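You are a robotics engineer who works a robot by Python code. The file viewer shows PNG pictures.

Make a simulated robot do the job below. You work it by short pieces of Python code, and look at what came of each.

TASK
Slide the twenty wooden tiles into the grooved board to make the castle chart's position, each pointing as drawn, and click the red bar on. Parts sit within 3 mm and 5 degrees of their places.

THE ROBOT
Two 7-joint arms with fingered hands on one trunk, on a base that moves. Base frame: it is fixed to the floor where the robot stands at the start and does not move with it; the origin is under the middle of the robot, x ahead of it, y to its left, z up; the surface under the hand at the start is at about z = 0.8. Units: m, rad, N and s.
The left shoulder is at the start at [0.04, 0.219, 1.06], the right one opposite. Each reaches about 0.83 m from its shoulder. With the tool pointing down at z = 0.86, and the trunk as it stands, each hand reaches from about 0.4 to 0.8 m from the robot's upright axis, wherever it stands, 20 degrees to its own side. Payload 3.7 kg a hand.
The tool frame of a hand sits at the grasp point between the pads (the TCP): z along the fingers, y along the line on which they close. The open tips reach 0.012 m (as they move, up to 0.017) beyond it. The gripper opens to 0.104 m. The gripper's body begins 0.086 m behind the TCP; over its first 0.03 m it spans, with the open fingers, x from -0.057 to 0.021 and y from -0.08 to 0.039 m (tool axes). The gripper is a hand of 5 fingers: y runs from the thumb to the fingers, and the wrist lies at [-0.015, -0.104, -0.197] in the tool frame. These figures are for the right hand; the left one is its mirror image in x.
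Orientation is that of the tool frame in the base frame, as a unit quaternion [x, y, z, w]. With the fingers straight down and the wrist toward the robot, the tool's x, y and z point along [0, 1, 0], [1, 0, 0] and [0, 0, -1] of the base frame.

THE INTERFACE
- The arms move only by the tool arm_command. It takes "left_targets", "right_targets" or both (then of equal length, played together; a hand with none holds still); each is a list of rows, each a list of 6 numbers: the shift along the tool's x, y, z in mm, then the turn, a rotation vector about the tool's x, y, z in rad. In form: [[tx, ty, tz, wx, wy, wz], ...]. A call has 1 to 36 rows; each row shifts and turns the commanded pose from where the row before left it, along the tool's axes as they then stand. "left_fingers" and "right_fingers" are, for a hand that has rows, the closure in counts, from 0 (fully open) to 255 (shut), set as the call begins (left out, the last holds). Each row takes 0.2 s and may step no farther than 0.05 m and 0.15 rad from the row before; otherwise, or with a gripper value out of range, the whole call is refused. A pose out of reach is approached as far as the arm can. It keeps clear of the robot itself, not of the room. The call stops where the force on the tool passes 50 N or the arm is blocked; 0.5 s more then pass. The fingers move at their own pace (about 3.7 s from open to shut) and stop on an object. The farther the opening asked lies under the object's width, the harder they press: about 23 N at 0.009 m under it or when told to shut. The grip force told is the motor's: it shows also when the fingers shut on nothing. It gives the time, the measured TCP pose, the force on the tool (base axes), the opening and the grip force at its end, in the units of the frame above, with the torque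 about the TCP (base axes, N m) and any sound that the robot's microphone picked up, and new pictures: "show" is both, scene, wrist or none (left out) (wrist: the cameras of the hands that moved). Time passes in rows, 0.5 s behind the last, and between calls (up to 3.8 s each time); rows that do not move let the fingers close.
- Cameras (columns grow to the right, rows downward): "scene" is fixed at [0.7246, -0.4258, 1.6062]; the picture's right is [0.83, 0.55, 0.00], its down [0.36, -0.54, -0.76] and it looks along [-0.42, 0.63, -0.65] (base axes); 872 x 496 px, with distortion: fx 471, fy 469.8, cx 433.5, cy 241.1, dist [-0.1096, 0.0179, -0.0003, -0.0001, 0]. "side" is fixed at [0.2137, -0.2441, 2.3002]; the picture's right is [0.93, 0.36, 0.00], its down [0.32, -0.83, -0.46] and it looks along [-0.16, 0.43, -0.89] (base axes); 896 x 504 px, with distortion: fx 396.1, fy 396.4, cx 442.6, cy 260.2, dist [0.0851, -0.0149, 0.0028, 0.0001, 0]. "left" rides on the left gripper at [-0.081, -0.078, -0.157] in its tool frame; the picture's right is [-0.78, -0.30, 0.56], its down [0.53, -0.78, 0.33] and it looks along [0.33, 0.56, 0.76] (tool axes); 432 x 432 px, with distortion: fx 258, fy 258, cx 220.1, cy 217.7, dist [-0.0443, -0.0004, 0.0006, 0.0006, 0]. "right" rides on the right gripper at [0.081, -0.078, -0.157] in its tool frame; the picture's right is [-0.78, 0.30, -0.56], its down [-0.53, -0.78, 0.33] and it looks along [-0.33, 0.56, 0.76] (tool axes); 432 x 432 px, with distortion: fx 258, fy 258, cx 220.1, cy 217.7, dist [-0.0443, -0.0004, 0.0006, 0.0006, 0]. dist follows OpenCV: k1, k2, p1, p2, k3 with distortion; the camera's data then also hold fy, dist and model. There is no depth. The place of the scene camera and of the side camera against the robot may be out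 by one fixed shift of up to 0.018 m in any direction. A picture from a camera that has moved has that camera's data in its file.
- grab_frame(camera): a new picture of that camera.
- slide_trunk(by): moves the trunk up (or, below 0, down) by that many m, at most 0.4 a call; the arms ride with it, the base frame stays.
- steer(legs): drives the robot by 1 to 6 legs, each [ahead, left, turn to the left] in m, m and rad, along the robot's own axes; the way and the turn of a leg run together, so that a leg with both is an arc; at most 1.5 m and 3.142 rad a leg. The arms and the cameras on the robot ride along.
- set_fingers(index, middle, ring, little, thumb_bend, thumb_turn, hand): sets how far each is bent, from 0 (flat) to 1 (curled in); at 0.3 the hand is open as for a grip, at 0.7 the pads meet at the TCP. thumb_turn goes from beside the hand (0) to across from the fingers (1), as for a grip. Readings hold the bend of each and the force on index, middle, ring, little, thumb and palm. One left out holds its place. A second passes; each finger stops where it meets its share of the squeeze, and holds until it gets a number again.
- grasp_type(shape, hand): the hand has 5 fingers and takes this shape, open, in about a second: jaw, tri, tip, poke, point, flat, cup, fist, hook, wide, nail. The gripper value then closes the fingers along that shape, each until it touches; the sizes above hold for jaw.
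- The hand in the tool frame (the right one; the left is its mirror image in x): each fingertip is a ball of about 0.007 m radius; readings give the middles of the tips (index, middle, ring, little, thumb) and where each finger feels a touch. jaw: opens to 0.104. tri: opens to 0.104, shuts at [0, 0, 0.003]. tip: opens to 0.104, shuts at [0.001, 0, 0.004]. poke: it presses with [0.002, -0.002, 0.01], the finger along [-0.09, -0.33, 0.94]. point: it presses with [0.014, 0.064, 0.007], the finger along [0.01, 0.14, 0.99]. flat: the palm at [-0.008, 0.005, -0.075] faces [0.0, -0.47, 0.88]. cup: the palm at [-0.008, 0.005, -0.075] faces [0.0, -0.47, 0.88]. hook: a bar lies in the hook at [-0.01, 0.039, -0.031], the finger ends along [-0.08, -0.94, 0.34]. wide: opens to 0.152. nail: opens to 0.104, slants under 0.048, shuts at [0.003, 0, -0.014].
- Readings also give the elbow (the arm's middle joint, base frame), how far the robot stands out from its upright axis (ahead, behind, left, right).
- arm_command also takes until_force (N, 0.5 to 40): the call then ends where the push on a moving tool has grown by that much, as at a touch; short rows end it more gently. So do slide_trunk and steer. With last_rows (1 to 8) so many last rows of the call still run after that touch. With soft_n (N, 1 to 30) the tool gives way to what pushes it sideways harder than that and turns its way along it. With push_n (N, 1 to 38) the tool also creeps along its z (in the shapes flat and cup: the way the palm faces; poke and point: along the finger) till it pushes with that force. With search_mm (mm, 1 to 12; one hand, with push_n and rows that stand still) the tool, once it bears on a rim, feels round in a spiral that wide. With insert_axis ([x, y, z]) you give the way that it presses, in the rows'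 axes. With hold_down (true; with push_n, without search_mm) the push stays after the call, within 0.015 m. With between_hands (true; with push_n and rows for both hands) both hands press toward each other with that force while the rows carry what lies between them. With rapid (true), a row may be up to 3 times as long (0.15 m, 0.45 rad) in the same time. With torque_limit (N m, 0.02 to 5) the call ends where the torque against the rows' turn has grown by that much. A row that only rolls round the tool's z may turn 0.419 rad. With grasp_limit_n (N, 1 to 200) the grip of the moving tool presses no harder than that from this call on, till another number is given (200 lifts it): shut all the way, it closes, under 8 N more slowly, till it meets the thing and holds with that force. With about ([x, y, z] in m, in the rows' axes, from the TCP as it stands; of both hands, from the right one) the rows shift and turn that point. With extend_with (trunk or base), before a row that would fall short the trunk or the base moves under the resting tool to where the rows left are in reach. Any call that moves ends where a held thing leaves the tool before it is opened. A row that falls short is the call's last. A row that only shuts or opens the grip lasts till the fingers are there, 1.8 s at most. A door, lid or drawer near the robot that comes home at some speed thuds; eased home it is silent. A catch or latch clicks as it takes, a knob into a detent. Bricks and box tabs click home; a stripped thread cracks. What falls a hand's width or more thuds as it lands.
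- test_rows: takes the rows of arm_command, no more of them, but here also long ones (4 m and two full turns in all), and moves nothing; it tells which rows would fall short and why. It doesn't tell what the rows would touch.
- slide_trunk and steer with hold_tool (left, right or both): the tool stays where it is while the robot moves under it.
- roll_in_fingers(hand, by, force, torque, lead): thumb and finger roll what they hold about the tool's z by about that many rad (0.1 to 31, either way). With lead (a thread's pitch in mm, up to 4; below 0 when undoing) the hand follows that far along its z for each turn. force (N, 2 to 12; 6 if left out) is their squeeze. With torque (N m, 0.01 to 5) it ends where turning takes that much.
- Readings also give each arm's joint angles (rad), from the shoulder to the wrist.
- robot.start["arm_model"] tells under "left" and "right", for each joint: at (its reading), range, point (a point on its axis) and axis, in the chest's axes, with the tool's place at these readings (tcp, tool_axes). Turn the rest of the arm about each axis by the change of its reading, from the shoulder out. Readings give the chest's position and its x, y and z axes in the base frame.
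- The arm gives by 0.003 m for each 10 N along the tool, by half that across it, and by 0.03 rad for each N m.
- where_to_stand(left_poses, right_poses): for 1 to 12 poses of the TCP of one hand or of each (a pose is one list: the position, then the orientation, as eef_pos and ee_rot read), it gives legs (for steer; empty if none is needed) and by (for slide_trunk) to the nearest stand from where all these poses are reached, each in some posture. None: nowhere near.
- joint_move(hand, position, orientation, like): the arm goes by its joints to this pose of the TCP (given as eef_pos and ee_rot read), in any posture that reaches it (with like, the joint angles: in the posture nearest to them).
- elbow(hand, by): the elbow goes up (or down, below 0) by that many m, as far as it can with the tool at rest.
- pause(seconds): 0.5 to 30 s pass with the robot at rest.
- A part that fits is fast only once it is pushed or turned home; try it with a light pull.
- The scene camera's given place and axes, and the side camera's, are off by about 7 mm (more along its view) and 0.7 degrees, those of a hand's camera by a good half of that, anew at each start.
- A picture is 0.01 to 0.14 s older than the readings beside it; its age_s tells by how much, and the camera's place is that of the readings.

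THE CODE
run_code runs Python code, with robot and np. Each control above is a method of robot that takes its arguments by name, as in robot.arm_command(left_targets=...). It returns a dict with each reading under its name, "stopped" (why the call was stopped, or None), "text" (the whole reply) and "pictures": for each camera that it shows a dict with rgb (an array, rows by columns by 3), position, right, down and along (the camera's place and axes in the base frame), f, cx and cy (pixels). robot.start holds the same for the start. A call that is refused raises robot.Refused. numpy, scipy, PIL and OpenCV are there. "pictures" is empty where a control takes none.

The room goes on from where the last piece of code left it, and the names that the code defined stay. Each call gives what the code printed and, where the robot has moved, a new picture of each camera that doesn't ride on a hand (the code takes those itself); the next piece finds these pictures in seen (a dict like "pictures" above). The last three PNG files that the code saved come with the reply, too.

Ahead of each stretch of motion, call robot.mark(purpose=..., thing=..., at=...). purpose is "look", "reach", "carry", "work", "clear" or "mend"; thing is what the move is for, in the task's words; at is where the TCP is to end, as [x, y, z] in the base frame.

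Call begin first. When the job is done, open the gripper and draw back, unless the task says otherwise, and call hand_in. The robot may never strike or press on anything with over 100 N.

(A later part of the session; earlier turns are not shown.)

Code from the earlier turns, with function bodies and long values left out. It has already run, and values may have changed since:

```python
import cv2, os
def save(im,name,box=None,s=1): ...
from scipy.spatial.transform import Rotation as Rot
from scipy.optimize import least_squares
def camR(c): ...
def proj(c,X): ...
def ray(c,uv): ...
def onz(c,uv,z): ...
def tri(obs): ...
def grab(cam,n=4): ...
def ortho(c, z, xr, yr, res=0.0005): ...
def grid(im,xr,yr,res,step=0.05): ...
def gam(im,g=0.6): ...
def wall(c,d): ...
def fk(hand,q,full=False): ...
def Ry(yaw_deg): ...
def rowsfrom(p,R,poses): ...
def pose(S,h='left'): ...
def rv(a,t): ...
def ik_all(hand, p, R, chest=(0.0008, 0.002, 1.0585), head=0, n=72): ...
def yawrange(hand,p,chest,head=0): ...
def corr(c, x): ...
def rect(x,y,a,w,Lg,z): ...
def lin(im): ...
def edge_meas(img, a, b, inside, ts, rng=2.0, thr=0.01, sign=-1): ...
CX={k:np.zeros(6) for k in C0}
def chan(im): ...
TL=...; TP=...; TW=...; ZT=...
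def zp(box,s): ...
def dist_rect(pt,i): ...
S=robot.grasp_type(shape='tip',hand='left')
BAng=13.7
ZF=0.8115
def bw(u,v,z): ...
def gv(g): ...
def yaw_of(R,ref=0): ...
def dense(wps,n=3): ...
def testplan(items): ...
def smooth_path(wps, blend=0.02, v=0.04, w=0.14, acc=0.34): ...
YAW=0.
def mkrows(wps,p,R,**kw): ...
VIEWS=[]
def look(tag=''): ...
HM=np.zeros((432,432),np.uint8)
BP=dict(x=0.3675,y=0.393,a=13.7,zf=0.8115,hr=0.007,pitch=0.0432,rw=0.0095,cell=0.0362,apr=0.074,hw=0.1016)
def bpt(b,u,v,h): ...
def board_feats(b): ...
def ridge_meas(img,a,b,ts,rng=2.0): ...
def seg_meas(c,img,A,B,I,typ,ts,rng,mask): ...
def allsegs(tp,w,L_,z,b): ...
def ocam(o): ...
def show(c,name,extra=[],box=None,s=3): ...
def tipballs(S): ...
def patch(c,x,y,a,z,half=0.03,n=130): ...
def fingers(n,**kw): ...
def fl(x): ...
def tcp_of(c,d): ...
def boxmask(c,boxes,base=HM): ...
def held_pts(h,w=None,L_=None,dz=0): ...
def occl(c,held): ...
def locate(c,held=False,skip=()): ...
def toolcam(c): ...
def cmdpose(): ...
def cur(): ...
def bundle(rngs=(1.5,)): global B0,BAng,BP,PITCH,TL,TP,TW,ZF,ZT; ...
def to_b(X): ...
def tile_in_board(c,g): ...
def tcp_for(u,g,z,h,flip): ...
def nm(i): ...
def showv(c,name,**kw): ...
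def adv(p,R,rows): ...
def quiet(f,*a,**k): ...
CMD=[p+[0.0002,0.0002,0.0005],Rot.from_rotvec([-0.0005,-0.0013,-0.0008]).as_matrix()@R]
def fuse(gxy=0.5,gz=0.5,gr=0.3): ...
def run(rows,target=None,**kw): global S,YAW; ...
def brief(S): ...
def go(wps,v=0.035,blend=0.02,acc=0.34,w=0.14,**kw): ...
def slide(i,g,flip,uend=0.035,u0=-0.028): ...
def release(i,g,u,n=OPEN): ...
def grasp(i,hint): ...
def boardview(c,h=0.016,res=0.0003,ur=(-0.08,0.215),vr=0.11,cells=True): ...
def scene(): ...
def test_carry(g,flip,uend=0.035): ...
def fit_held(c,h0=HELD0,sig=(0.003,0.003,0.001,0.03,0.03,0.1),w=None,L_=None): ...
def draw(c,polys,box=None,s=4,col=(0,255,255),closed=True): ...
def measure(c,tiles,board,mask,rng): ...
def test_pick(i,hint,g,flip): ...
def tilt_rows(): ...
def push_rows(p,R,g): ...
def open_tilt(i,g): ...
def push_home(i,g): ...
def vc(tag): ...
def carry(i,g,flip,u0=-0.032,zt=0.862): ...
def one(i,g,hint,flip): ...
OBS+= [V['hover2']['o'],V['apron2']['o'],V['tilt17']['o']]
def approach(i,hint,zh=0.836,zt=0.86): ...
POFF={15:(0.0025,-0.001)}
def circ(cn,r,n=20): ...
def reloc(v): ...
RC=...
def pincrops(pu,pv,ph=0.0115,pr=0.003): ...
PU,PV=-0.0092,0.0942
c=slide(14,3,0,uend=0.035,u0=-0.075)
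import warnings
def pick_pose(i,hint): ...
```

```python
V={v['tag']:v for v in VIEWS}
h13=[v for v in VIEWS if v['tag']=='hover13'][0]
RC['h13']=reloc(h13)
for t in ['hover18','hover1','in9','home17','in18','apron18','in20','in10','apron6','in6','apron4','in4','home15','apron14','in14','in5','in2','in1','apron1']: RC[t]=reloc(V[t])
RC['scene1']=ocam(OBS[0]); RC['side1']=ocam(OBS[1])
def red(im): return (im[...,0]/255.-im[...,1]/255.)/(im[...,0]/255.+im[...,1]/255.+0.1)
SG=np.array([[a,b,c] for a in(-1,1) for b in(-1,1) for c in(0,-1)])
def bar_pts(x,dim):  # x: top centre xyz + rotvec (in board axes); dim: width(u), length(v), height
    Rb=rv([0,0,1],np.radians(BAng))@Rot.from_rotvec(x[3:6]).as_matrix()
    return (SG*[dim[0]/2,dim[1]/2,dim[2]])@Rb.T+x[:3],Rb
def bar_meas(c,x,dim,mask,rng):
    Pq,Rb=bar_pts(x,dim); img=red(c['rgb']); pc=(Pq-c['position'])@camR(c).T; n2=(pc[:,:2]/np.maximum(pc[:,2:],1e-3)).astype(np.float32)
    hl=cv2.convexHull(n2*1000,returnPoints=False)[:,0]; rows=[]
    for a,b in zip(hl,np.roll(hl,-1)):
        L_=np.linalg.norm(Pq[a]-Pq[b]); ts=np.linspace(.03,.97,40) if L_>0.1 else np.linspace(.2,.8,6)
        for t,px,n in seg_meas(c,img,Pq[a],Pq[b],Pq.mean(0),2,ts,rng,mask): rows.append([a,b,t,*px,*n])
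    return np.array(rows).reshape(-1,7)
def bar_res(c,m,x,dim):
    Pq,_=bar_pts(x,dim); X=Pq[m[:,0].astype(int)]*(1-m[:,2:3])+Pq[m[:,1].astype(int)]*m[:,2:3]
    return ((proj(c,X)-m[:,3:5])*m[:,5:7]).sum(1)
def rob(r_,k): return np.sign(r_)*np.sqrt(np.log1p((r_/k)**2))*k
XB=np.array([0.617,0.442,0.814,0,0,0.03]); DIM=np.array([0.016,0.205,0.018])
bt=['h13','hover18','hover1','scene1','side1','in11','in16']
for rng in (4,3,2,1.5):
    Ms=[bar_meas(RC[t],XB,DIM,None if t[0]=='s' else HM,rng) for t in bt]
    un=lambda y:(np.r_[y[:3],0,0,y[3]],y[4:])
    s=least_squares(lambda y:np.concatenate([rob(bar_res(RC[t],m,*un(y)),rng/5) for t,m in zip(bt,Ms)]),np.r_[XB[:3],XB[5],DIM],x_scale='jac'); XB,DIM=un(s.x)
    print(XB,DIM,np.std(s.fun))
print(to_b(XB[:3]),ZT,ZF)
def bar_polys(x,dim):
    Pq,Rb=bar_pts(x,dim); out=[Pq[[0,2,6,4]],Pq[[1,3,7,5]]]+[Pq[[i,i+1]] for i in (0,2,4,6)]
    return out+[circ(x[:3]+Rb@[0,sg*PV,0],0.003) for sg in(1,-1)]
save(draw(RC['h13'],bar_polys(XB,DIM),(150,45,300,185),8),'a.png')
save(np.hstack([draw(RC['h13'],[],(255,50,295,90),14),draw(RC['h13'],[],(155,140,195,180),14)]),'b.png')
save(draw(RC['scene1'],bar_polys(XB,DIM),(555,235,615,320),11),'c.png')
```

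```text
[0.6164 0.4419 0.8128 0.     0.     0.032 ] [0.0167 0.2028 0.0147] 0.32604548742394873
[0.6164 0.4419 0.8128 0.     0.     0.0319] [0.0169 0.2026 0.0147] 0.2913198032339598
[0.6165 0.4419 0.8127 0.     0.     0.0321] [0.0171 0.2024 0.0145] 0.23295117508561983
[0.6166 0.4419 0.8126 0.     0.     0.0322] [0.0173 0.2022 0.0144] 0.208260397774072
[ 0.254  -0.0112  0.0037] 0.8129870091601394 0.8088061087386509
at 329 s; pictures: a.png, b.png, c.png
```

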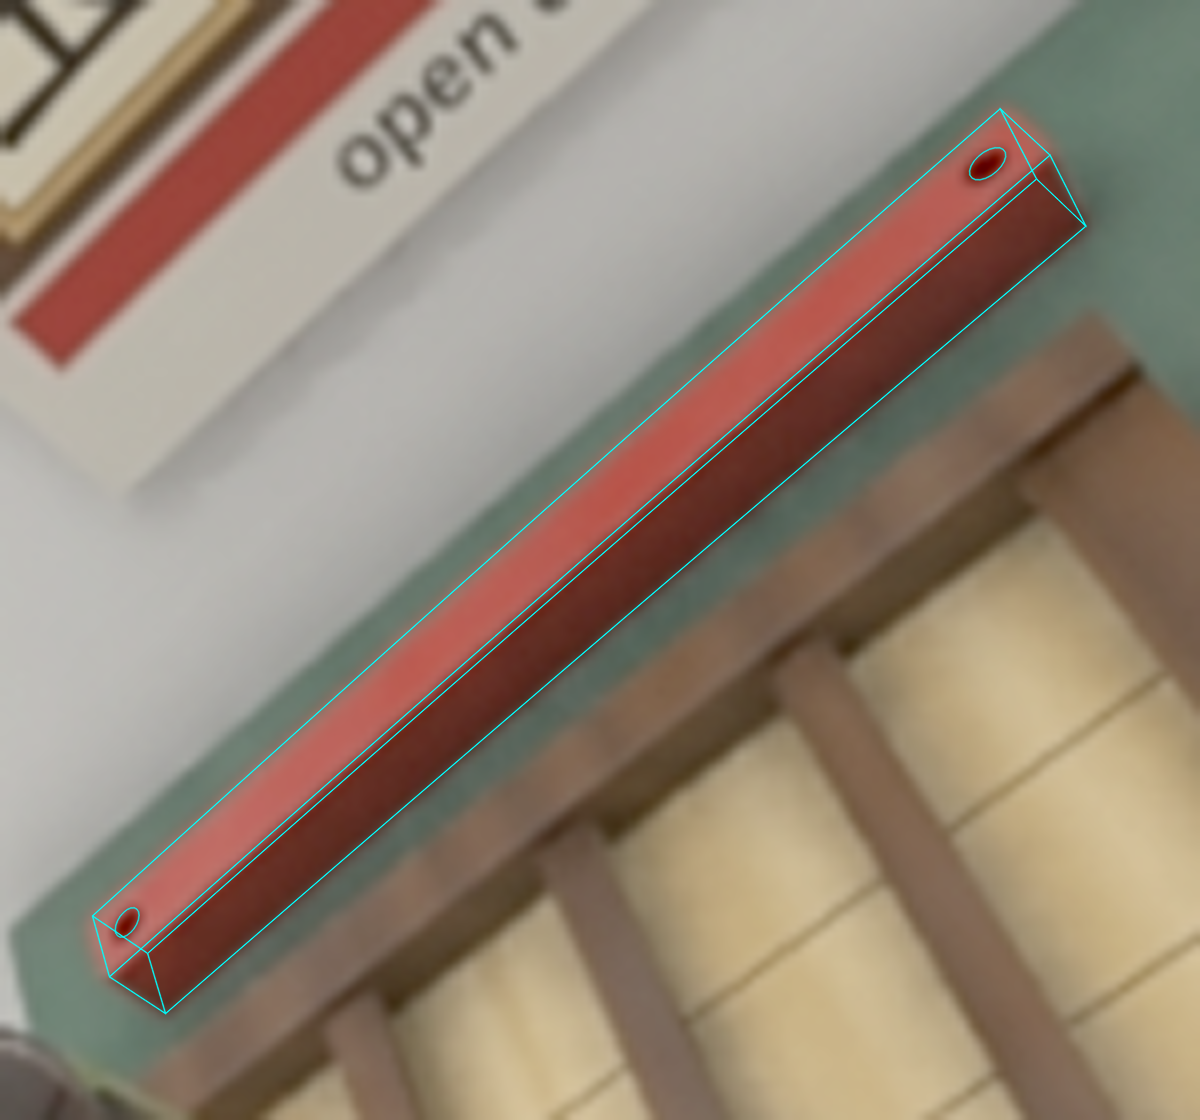

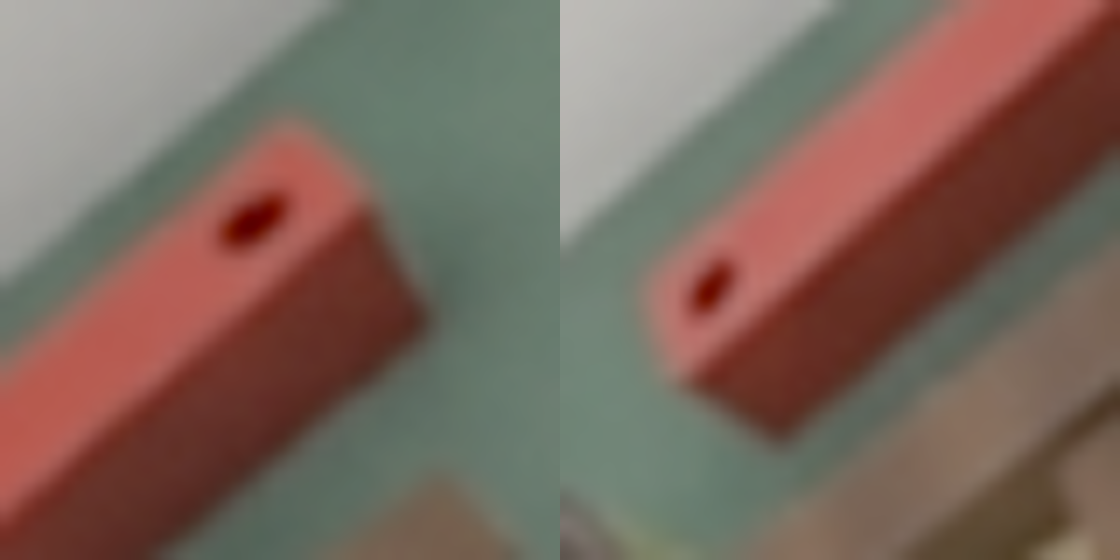

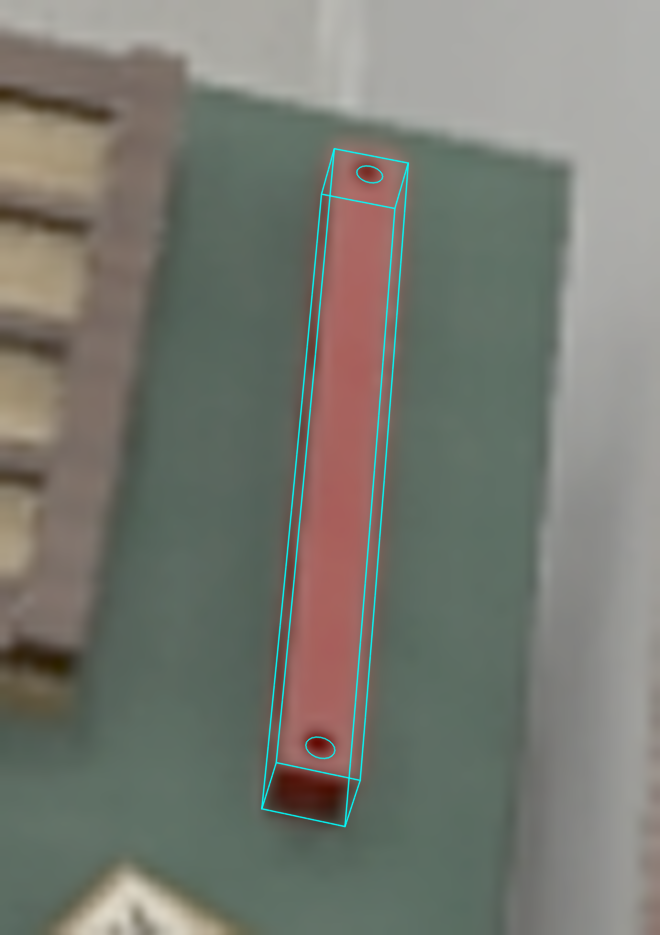

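```python
order={0:[8,13,9,12,17],1:[2,11,18,20,19],2:[16,10,1,6,15],3:[4,14,5,3,7]}
RC['sceneF']=scene()
gviews={0:['home17','apron2','in2','apron10','in10','apron6','in6'],1:['home19','apron10','in10','apron6','in6','apron4','in4'],2:['home15','apron4','in4','apron14'],3:[]}
PT={i:np.array([0.1915-0.038*(k+.5),gv(g),0.]) for g in order for k,i in enumerate(order[g])}; P0={i:v.copy() for i,v in PT.items()}; HZ=0.0156
def prect(x,hz): q=bw(x[0],x[1],0); return rect(q[0],q[1],BAng+x[2],TW,TL,ZF+hz)
ids=list(PT)
for rng in (2,1.5):
    MM=[]
    for g in order:
        for t in gviews[g]:
            c=RC[t]; img=chan(c['rgb']); mask=boxmask(c,occl(V[t],True)[:1])
            for i in order[g]:
                Rr=prect(PT[i],HZ); m=[[e,tt,*px,*n] for e in range(4) for tt,px,n in seg_meas(c,img,Rr[e],Rr[(e+1)%4],Rr.mean(0),2,np.linspace(.15,.85,8),rng,mask)]
                if m: MM.append((i,c,np.array(m)))
    def f(y):
        res=[]
        for i,c,m in MM:
            Rr=prect(y[1+3*ids.index(i):4+3*ids.index(i)],y[0]); e=m[:,0].astype(int)
            res.append(rob(((proj(c,Rr[e]*(1-m[:,1:2])+Rr[(e+1)%4]*m[:,1:2])-m[:,2:4])*m[:,4:6]).sum(1),0.4)/0.6)
        return np.concatenate(res+[((y[1:].reshape(20,3)-[P0[i] for i in ids])/[0.0005,0.0005,1]).ravel()])
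    s=least_squares(f,np.r_[HZ,np.concatenate([PT[i] for i in ids])],x_scale='jac',max_nfev=10); HZ=s.x[0]; PT={i:s.x[1+3*k:4+3*k] for k,i in enumerate(ids)}
print(HZ,np.std(s.fun))
for g in order: print(g,[list(np.round((PT[i]-P0[i])*[1e3,1e3,1],1).tolist()) for i in order[g]])
```

```text
0.01583108689466452 0.3173152891366747
0 [[0.1, 0.3, 0.1], [-0.2, 0.3, 0.4], [-0.3, 0.5, 0.4], [-0.5, 0.4, 0.4], [-0.6, 0.4, 0.4]]
1 [[0.1, 0.3, -0.2], [-0.1, 0.2, 0.0], [-0.3, 0.2, 0.2], [-0.4, 0.2, 0.0], [-0.5, -0.2, 0.0]]
2 [[0.4, 0.4, 0.3], [0.1, 0.2, 0.8], [-0.6, 0.3, 1.0], [-0.7, 0.2, 0.8], [-0.7, -0.0, 0.4]]
3 [[0.0, 0.0, 0.0], [0.0, 0.0, 0.0], [0.0, 0.0, 0.0], [0.0, 0.0, 0.0], [0.0, 0.0, 0.0]]
at 329 s; pictures: none, as the robot has not moved
```

```python
for k,i in enumerate(order[3]): PT[i]=P0[i]+[[0.1,-0.1,-0.3,-0.5,-0.6][k]*1e-3,0.0001,0]
OLD=(dict(TP),ZT); ZT0=ZT; ZT=ZF+HZ; TP={i:np.r_[bw(PT[i][0],PT[i][1],0)[:2],BAng+PT[i][2]] for i in range(1,21)}; LOOSE=set(TP)
DIM=np.array([0.0172,0.2032,0.015]); XB[2]=0.8128
def locate2(c,xb=None):
    d=np.zeros(6); c0=corr(c,CX['left']); bx=[]
    if xb is not None:
        Pq,_=bar_pts(xb+[0,0,0.002,0,0,0],DIM+0.005)
        bx=[np.vstack([Pq[[0,1,4,5]]*(1-t)+Pq[[2,3,6,7]]*t for t in (a,a+0.125)]) for a in np.arange(8)/8]
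    m1=boxmask(c0,bx); m2=boxmask(c0,occl(c,False),m1)
    A,B=allsegs([TP[i] for i in range(1,21)],TW,TL,ZT,BP)
    for rng in (3,2,1.5):
        cc=corr(c,CX['left']+d); m=np.vstack([measure(cc,list(TP),False,m1,rng),measure(cc,[],True,m2,rng)]); i=m[:,0].astype(int); X=A[i]*(1-m[:,1:2])+B[i]*m[:,1:2]
        s=least_squares(lambda d:np.r_[rob(((proj(corr(c,CX['left']+d),X)-m[:,2:4])*m[:,4:6]).sum(1),rng/4)/0.6,d[:3]/0.0012,d[3:]/0.002],d,x_scale=1e-3); d=s.x
    c['o']=dict(k='left',c=c,d=d); c['tcp']=tcp_of(c,d)
    print(' loc',c['tag'],len(m),'rms %.2f'%(np.std(s.fun[:-6])*0.6),'d',np.round(d*1000,1),'tcp',c['tcp'][0],to_b(c['tcp'][0])*1e3,'yaw %.2f'%yaw_of(c['tcp'][1],YAW),'tilt',c['tcp'][1][:2,2].round(3))
    return c['tcp']
yb=BAng+np.degrees(XB[5]); qb=np.array([XB[0],XB[1],XB[2]+0.0035])+Ry(yb)@[0,0.0007,0]
p,R=CMD; y0=yaw_of(R,YAW); p=p+bw(-0.008,0,0)-bw(0,0,0); qn=qb+Ry(yb)@[0,-0.002,0]
wps=[[p[0],p[1],0.875,y0],[qn[0],qn[1],0.865,yb],[qn[0],qn[1],0.836,yb]]
rows=mkrows(wps,*CMD,v=0.03,blend=0.022); print(robot.test_rows(left_targets=rows)['text'])
robot.mark(purpose='reach',thing='red bar',at=fl(qb))
run(rows,wps[-1],left_fingers=184)
c=look('hoverbar'); locate2(c,XB); fuse(0.6,0.55); print(S['left_fingertips'])
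show(ocam(c['o']),'a.png',bar_polys(XB,DIM)+tipballs(S))
save(boardview(scene()),'b.png',s=0.8)
```

```text
every row is in reach
left fingertips at the last pose, as now bent (base frame): [[0.643, 0.451, 0.832], [0.609, 0.45, 0.883], [0.601, 0.465, 0.891], [0.597, 0.476, 0.898], [0.584, 0.434, 0.832]]
t=332.5 p [0.6147 0.4443 0.8372] yaw 15.3 F [-0.2, 0.2, -0.1] w 0.0284 g 0.1 ff 0.0 0.0 stop None []
 loc hoverbar 140 rms 0.26 d [ 0.7 -0.4  0.2 -0.1  0.4 -1.2] tcp [0.6164 0.4432 0.8376] [254.1276  -9.9691  28.7549] yaw 15.37 tilt [0.001 0.001]
 resid [1.1 1.6 1.6] [ 1.1 -1.1 -4.4]
[[-0.0002, 0.0223, 0.004], [0.0091, -0.0038, -0.0474], [0.0259, -0.0066, -0.0549], [0.0361, -0.0088, -0.0622], [-0.0005, -0.023, 0.0025]]
at 333 s; pictures: scene, side, a.png, b.png
```

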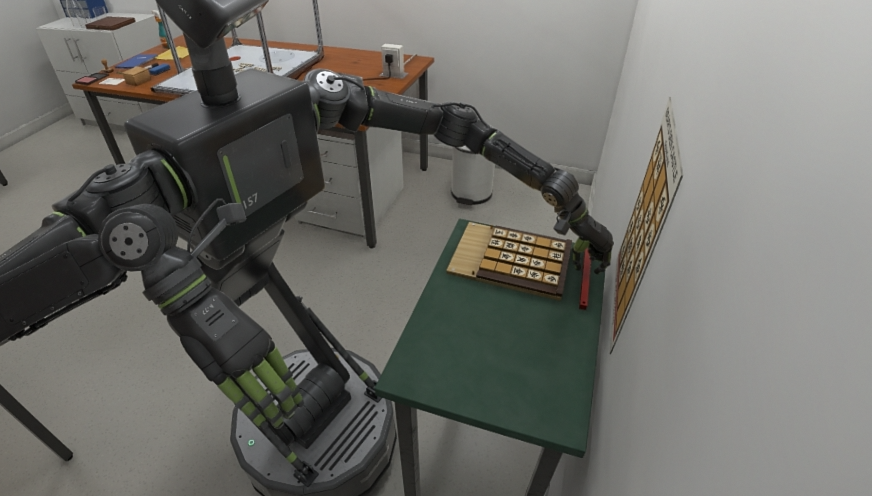

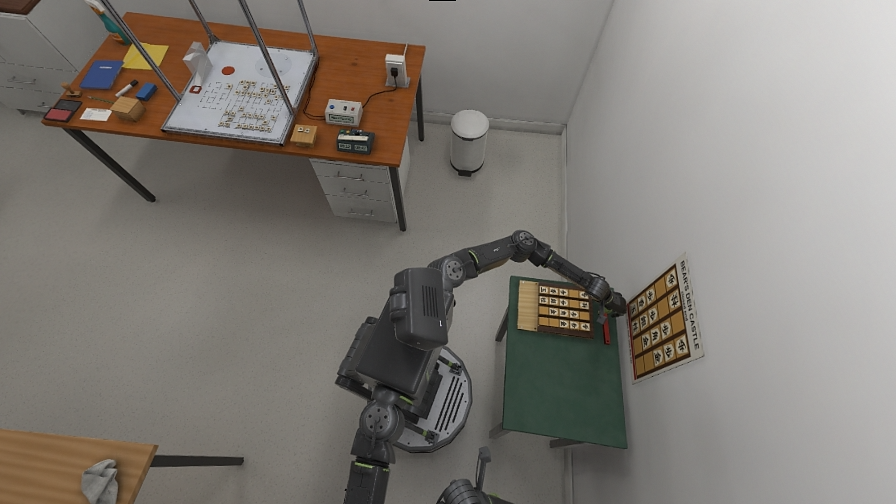

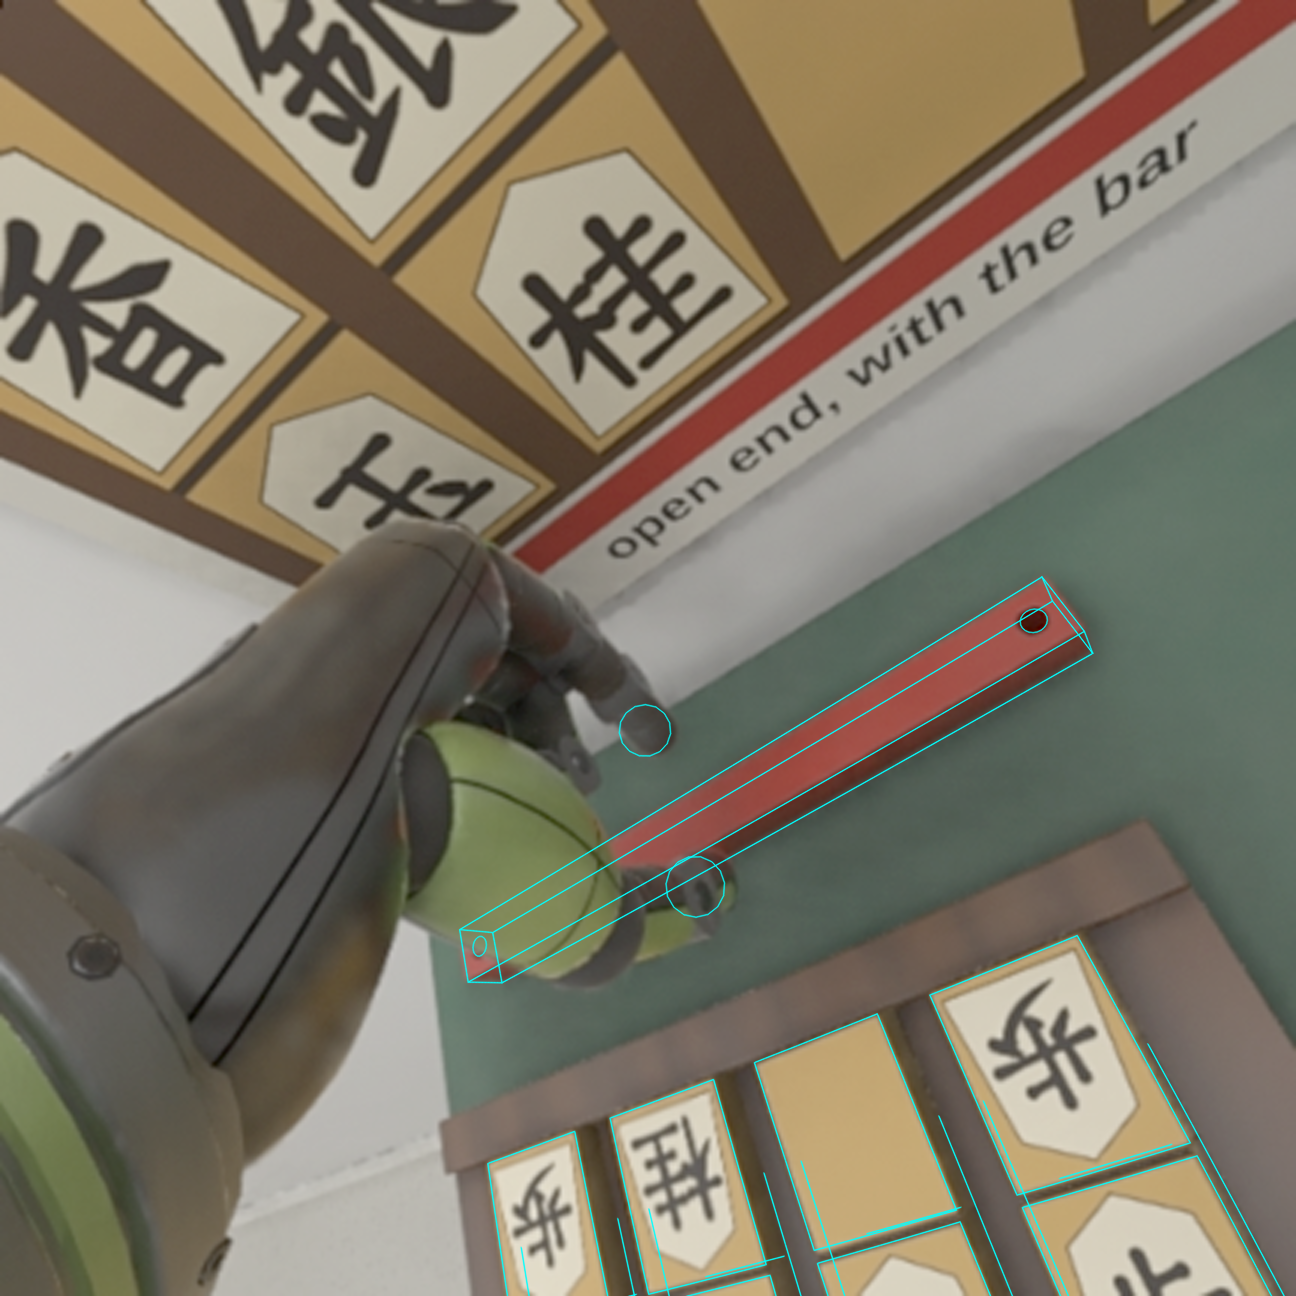

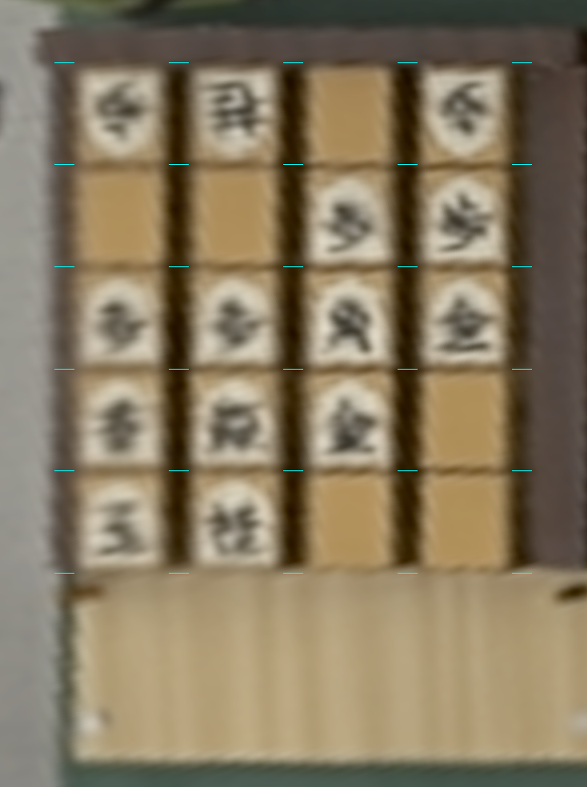

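```python
go([[qb[0],qb[1],0.828,yb],[*qb,yb]],v=0.010,blend=0.005,acc=0.6)
c=look('atbar'); p,R=locate2(c,XB); fuse(0.5,0.6); print((R.T@(XB[:3]-p))*1e3)
show(ocam(c['o']),'a.png',bar_polys(XB,DIM)+tipballs(S),box=(140,160,400,360),s=5)
save(gam(scene()['rgb']),'b.png',(555,235,625,320),11)
```

```text
t=333.7 p [0.616  0.4426 0.8151] yaw 15.3 F [-0.2, 0.2, 0.1] w 0.0284 g 0.1 ff 0.0 0.0 stop None []
 loc atbar 117 rms 0.28 d [-0.4 -0.9  0.5  0.8  0.8 -0.3] tcp [0.6171 0.4418 0.8154] [254.4972 -11.5147   6.599 ] yaw 15.33 tilt [0.002 0.002]
 resid [-0.1 -0.3 -0.9] [ 2.  -1.8 -4.9]
[ 0.2821 -0.4897  2.6044]
at 334 s; pictures: scene, side, a.png, b.png
```

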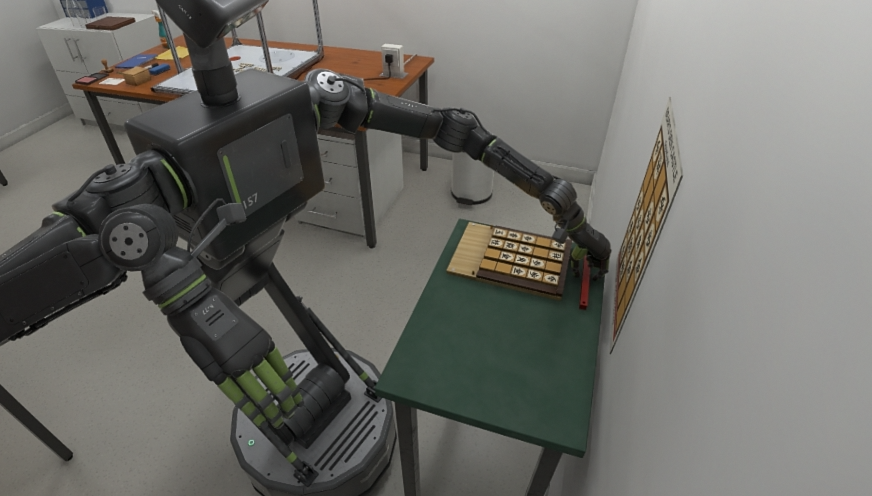

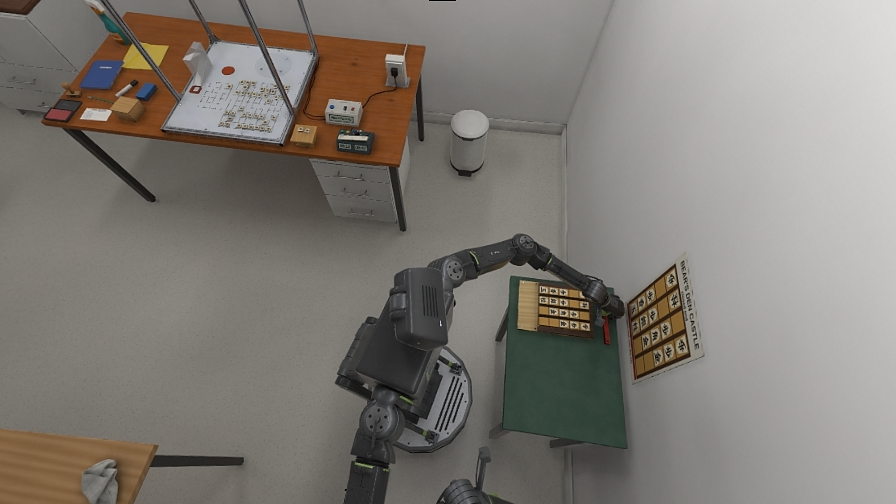

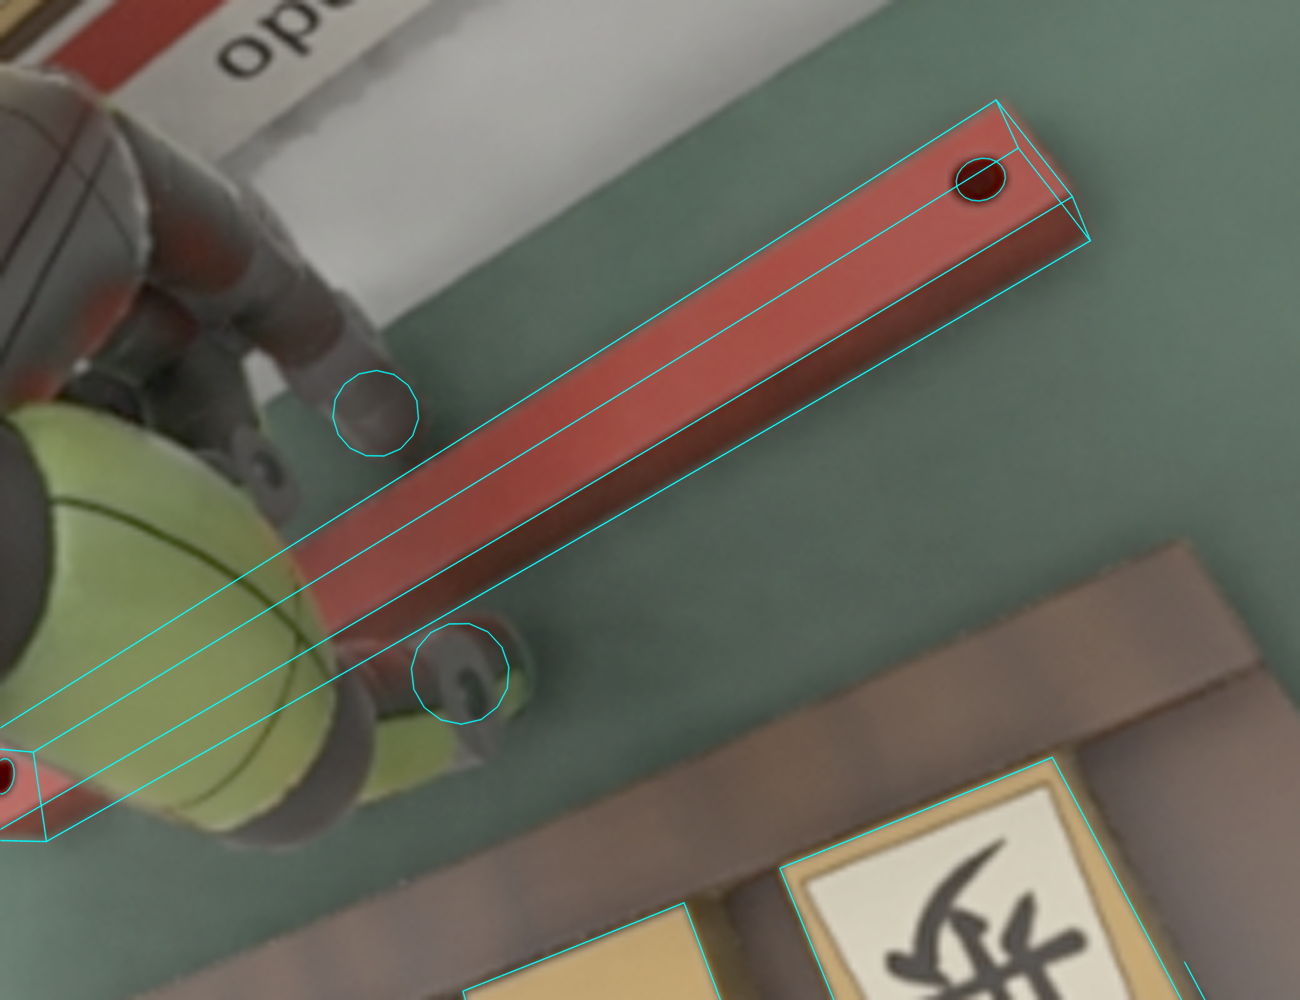

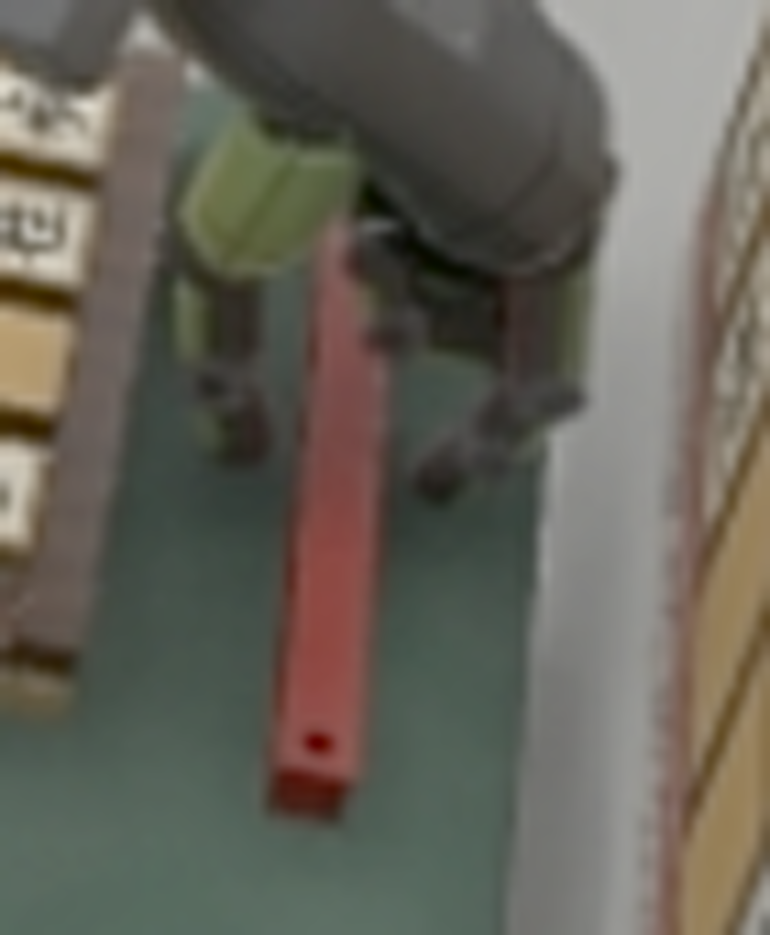

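```python
run([[0.3,0,-0.8,0,0,0],[0]*6,[0]*6,[0]*6],None,left_fingers=255,grasp_limit_n=10)
c=look('gripbar'); p,R=locate2(c,XB); fuse(0.5,0.6); print((R.T@(XB[:3]-p))*1e3,S.get('left_touch'),S['left_fingertips'])
show(ocam(c['o']),'a.png',bar_polys(XB,DIM),box=(110,160,380,360),s=5)
```

```text
t=335.8 p [0.6166 0.4434 0.8157] yaw 15.3 F [0.07, -0.07, 0.08] w 0.012 g 9.9 ff 9.2 9.3 stop None []
 loc gripbar 120 rms 0.28 d [ 0.5 -0.6  0.8  0.3  0.7 -1.2] tcp [0.6167 0.442  0.8171] [254.1358 -11.1504   8.2478] yaw 15.35 tilt [0.003 0.001]
 resid [-0.4 -0.2  0.5] [ 0.6 -2.4 -3.1]
[-0.0898 -0.146   4.2534] [[-0.0009, 0.0097, 0.0036], None, None, None, [-0.0008, -0.0061, 0.0027]] [[-0.0012, 0.0138, 0.0048], [0.0079, -0.0034, -0.0571], [0.0248, -0.0069, -0.0638], [0.0356, -0.0071, -0.0689], [-0.0009, -0.0103, 0.0027]]
at 336 s; pictures: scene, side, a.png
```

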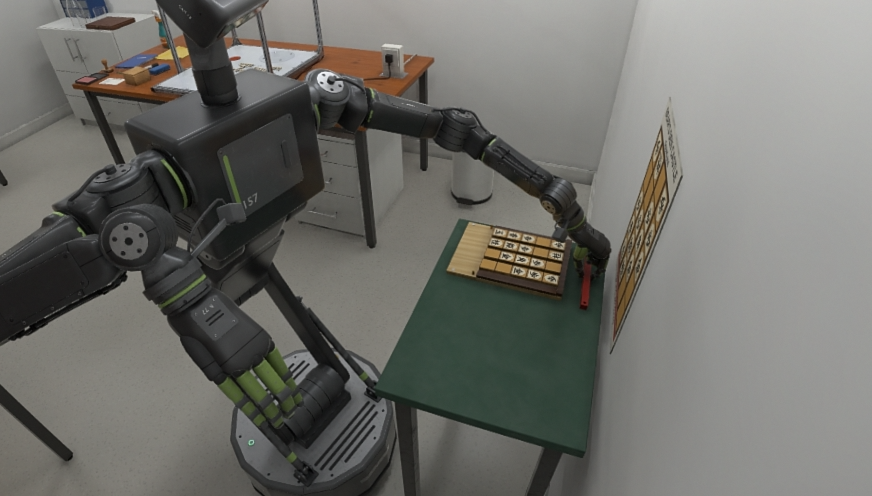

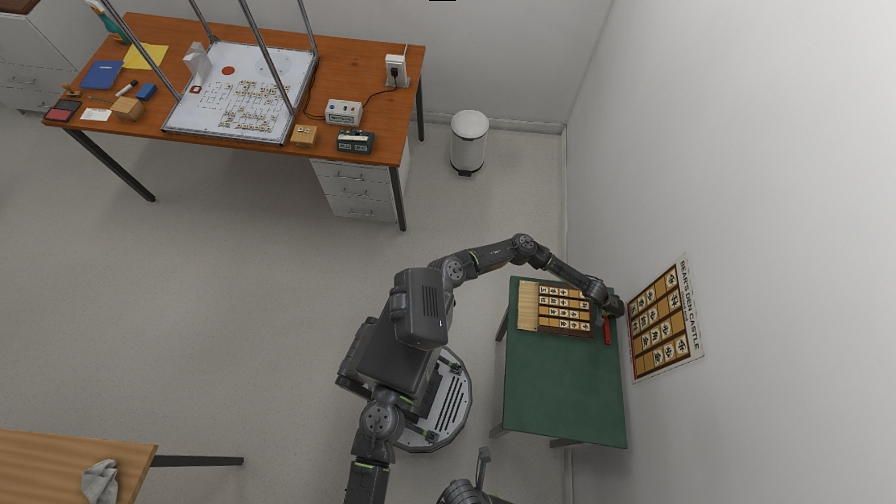

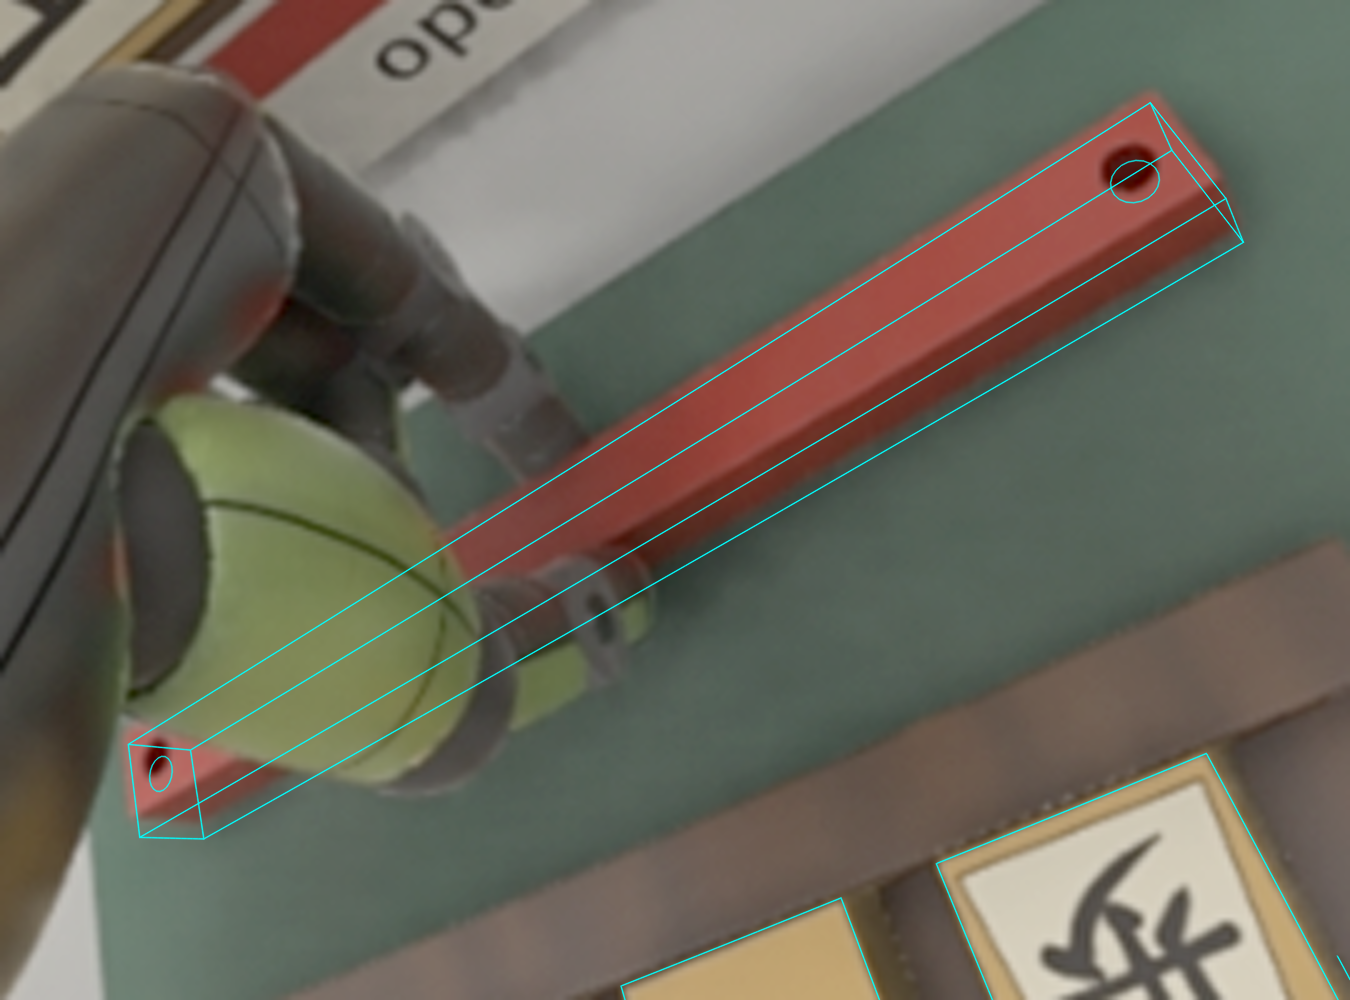

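```python
HMB=np.zeros((432,432),np.uint8)
cv2.fillPoly(HMB,[np.array([(0,268),(85,202),(125,168),(160,168),(202,193),(230,240),(222,246),(200,258),(208,272),(244,266),(246,310),(195,330),(175,320),(150,307),(135,301),(130,325),(112,362),(85,392),(83,432),(0,432)])],1)
HR=0.0033; HV=PV
def bar_meas2(c,x,dim,mask,rng,holes=True):
    Pq,Rb=bar_pts(x,dim); m=bar_meas(c,x,dim,mask,rng); img=c['rgb'][...,0]/255.
    if (c['position']-x[:3])@Rb[:,0]<-0.03 and holes:
        m=np.vstack([m]+[[[0,2,t,*px,*n]] for t,px,n in seg_meas(c,img,Pq[0],Pq[2],x[:3],2,np.linspace(.02,.98,50),rng,mask)])
    hm=[]
    if holes:
        for sg in (1,-1):
            cn=x[:3]+Rb@[0,sg*HV,0]
            for a in np.linspace(0,2*np.pi,20,endpoint=False):
                e=Rb@[np.cos(a),np.sin(a),0]; tn=Rb@[-np.sin(a),np.cos(a),0]
                for t,px,n in seg_meas(c,img,cn+HR*e-0.001*tn,cn+HR*e+0.001*tn,cn,1,[0.5],min(rng,3),mask): hm.append([sg,a,*px,*n])
    return m,np.array(hm).reshape(-1,6)
def bar_res2(c,mm,x,dim,hv,hr):
    m,hm=mm; _,Rb=bar_pts(x,dim); X=x[:3]+np.c_[hr*np.cos(hm[:,1]),hm[:,0]*hv+hr*np.sin(hm[:,1]),0*hm[:,0]]@Rb.T
    return np.r_[bar_res(c,m,x,dim),((proj(c,X)-hm[:,2:4])*hm[:,4:6]).sum(1)]
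V={v['tag']:v for v in VIEWS}; RC['hoverbar']=ocam(V['hoverbar']['o']); RC['atbar']=ocam(V['atbar']['o'])
bt=['h13','hover18','hover1','scene1','side1','in11','in16','hoverbar','atbar']; dd=np.zeros(12)
for rng in (2,1.5):
    cs=lambda dd:[RC[t] for t in bt[:-2]]+[corr(RC['hoverbar'],dd[:6]),corr(RC['atbar'],dd[6:])]
    Ms=[bar_meas2(c_,XB,DIM,None if t[0]=='s' else (HMB if 'bar' in t else HM),rng,t[0]!='s') for t,c_ in zip(bt,cs(dd))]
    un=lambda y:(np.r_[y[:3],0,0,y[3]],y[4:7],y[7],y[8])
    s=least_squares(lambda y:np.concatenate([rob(bar_res2(c_,m,*un(y)),rng/5)/0.6 for c_,m in zip(cs(y[9:]),Ms)]+[y[9:]/np.tile(np.repeat([0.0003,0.001],3),2)]),np.r_[XB[:3],XB[5],DIM,HV,HR,dd],x_scale='jac'); XB,DIM,HV,HR=un(s.x); dd=s.x[9:]
    print(XB,DIM,HV,HR,np.std(s.fun),dd)
def fit_bar(cs,x0,sig=(0.003,0.003,0.002,0.05,0.05,0.05),rngs=(5,3,2,1.5)):
    x=x0.copy()
    for rng in rngs:
        Ms=[bar_meas2(c_,x,DIM,mk,rng if hl else min(rng,2),hl) for c_,mk,hl in cs]
        s=least_squares(lambda y:np.concatenate([rob(bar_res2(c_[0],m,y,DIM,HV,HR),rng/4)/0.6 for c_,m in zip(cs,Ms)]+[(y-x0)/sig]),x,x_scale='jac'); x=s.x
    print(' bar',[(len(a),len(b)) for a,b in Ms],'rms %.2f'%(np.std(s.fun[:-6])*.6),'top',np.round(to_b(x[:3])*1e3,2),'rot',np.degrees(x[3:]).round(2))
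    _,Rb=bar_pts(x,DIM); print(' hole bottoms L,R',[np.round((to_b(x[:3]+Rb@[0,sg*HV,-DIM[2]])-[PU,sg*HV,0])*1e3,2) for sg in(1,-1)])
    return x
RBd=rv([0,0,1],np.radians(BAng))
def bar_in_tool(x,p,R): return R.T@(x[:3]-p),R.T@bar_pts(x,DIM)[1]
def bar_from_tool(bt_,p,R): return np.r_[p+R@bt_[0],Rot.from_matrix(RBd.T@R@bt_[1]).as_rotvec()]
xb=fit_bar([(ocam(c['o']),HMB,True)],XB+[0.002,0.0005,0,0,0,0]); BT=bar_in_tool(xb,*cur()); print(BT[0])
p,R=CMD; y0=yaw_of(R,YAW)
robot.mark(purpose='carry',thing='red bar',at=fl(bw(PU-0.002,0,ZF+0.028)))
go([[p[0],p[1],p[2]+0.022,y0]],v=0.008,acc=0.5)
c=look('liftbar'); locate2(c,xb+[0,0,0.022,0,0,0]); fuse(0.4,0.4); xb=fit_bar([(ocam(c['o']),HMB,True)],bar_from_tool(BT,*cur())); BT=bar_in_tool(xb,*cur()); print(BT[0],S.get('left_touch'))
show(ocam(c['o']),'a.png',bar_polys(xb,DIM),box=(110,160,380,360),s=5)
```

```text
[0.6164 0.4423 0.8125 0.     0.     0.0327] [0.0168 0.2041 0.0144] 0.09423467512083428 0.0032549862124517646 0.3999116855206565 [ 0.0001  0.0003  0.0001 -0.0006  0.0004 -0.0001  0.      0.0003 -0.     -0.0006  0.0002 -0.0001]
[0.6164 0.4424 0.8124 0.     0.     0.0329] [0.0168 0.2042 0.0144] 0.09425914946803719 0.00322588840166352 0.35652241935977813 [ 0.0001  0.0003  0.     -0.0006  0.0003 -0.0001  0.      0.0003 -0.     -0.0006  0.0001 -0.    ]
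 bar [(100, 40)] rms 0.24 top [256.56 -11.52   4.6 ] rot [0.14 3.63 1.59]
 hole bottoms L,R [array([262.24, -11.53,  -9.48]), array([267.46, -11.46, -10.09])]
[-0.0004  0.0024  0.0037]
t=337.3 p [0.6164 0.4438 0.8382] yaw 15.3 F [-0.9, 0.5, -0.3] w 0.0126 g 9.7 ff 9.6 9.7 stop None []
 loc liftbar 141 rms 0.26 d [-0.8 -0.1  0.6  0.2 -0.2 -0.4] tcp [0.6169 0.4415 0.8394] [254.183  -11.6811  30.6372] yaw 15.37 tilt [0.001 0.001]
 resid [-0.  -0.6  0.6] [ 0.6 -0.7 -1.9]
 bar [(98, 40)] rms 0.26 top [255.21 -11.76  28.98] rot [-1.23  5.75  1.32]
 hole bottoms L,R [array([260.7 , -12.13,  12.74]), array([265.24, -12.04,  16.55])]
[-0.0001  0.001   0.0017] [[-0.0002, 0.0097, 0.0035], None, None, None, [-0.0008, -0.0062, 0.0031]]
at 337 s; pictures: scene, side, a.png
```

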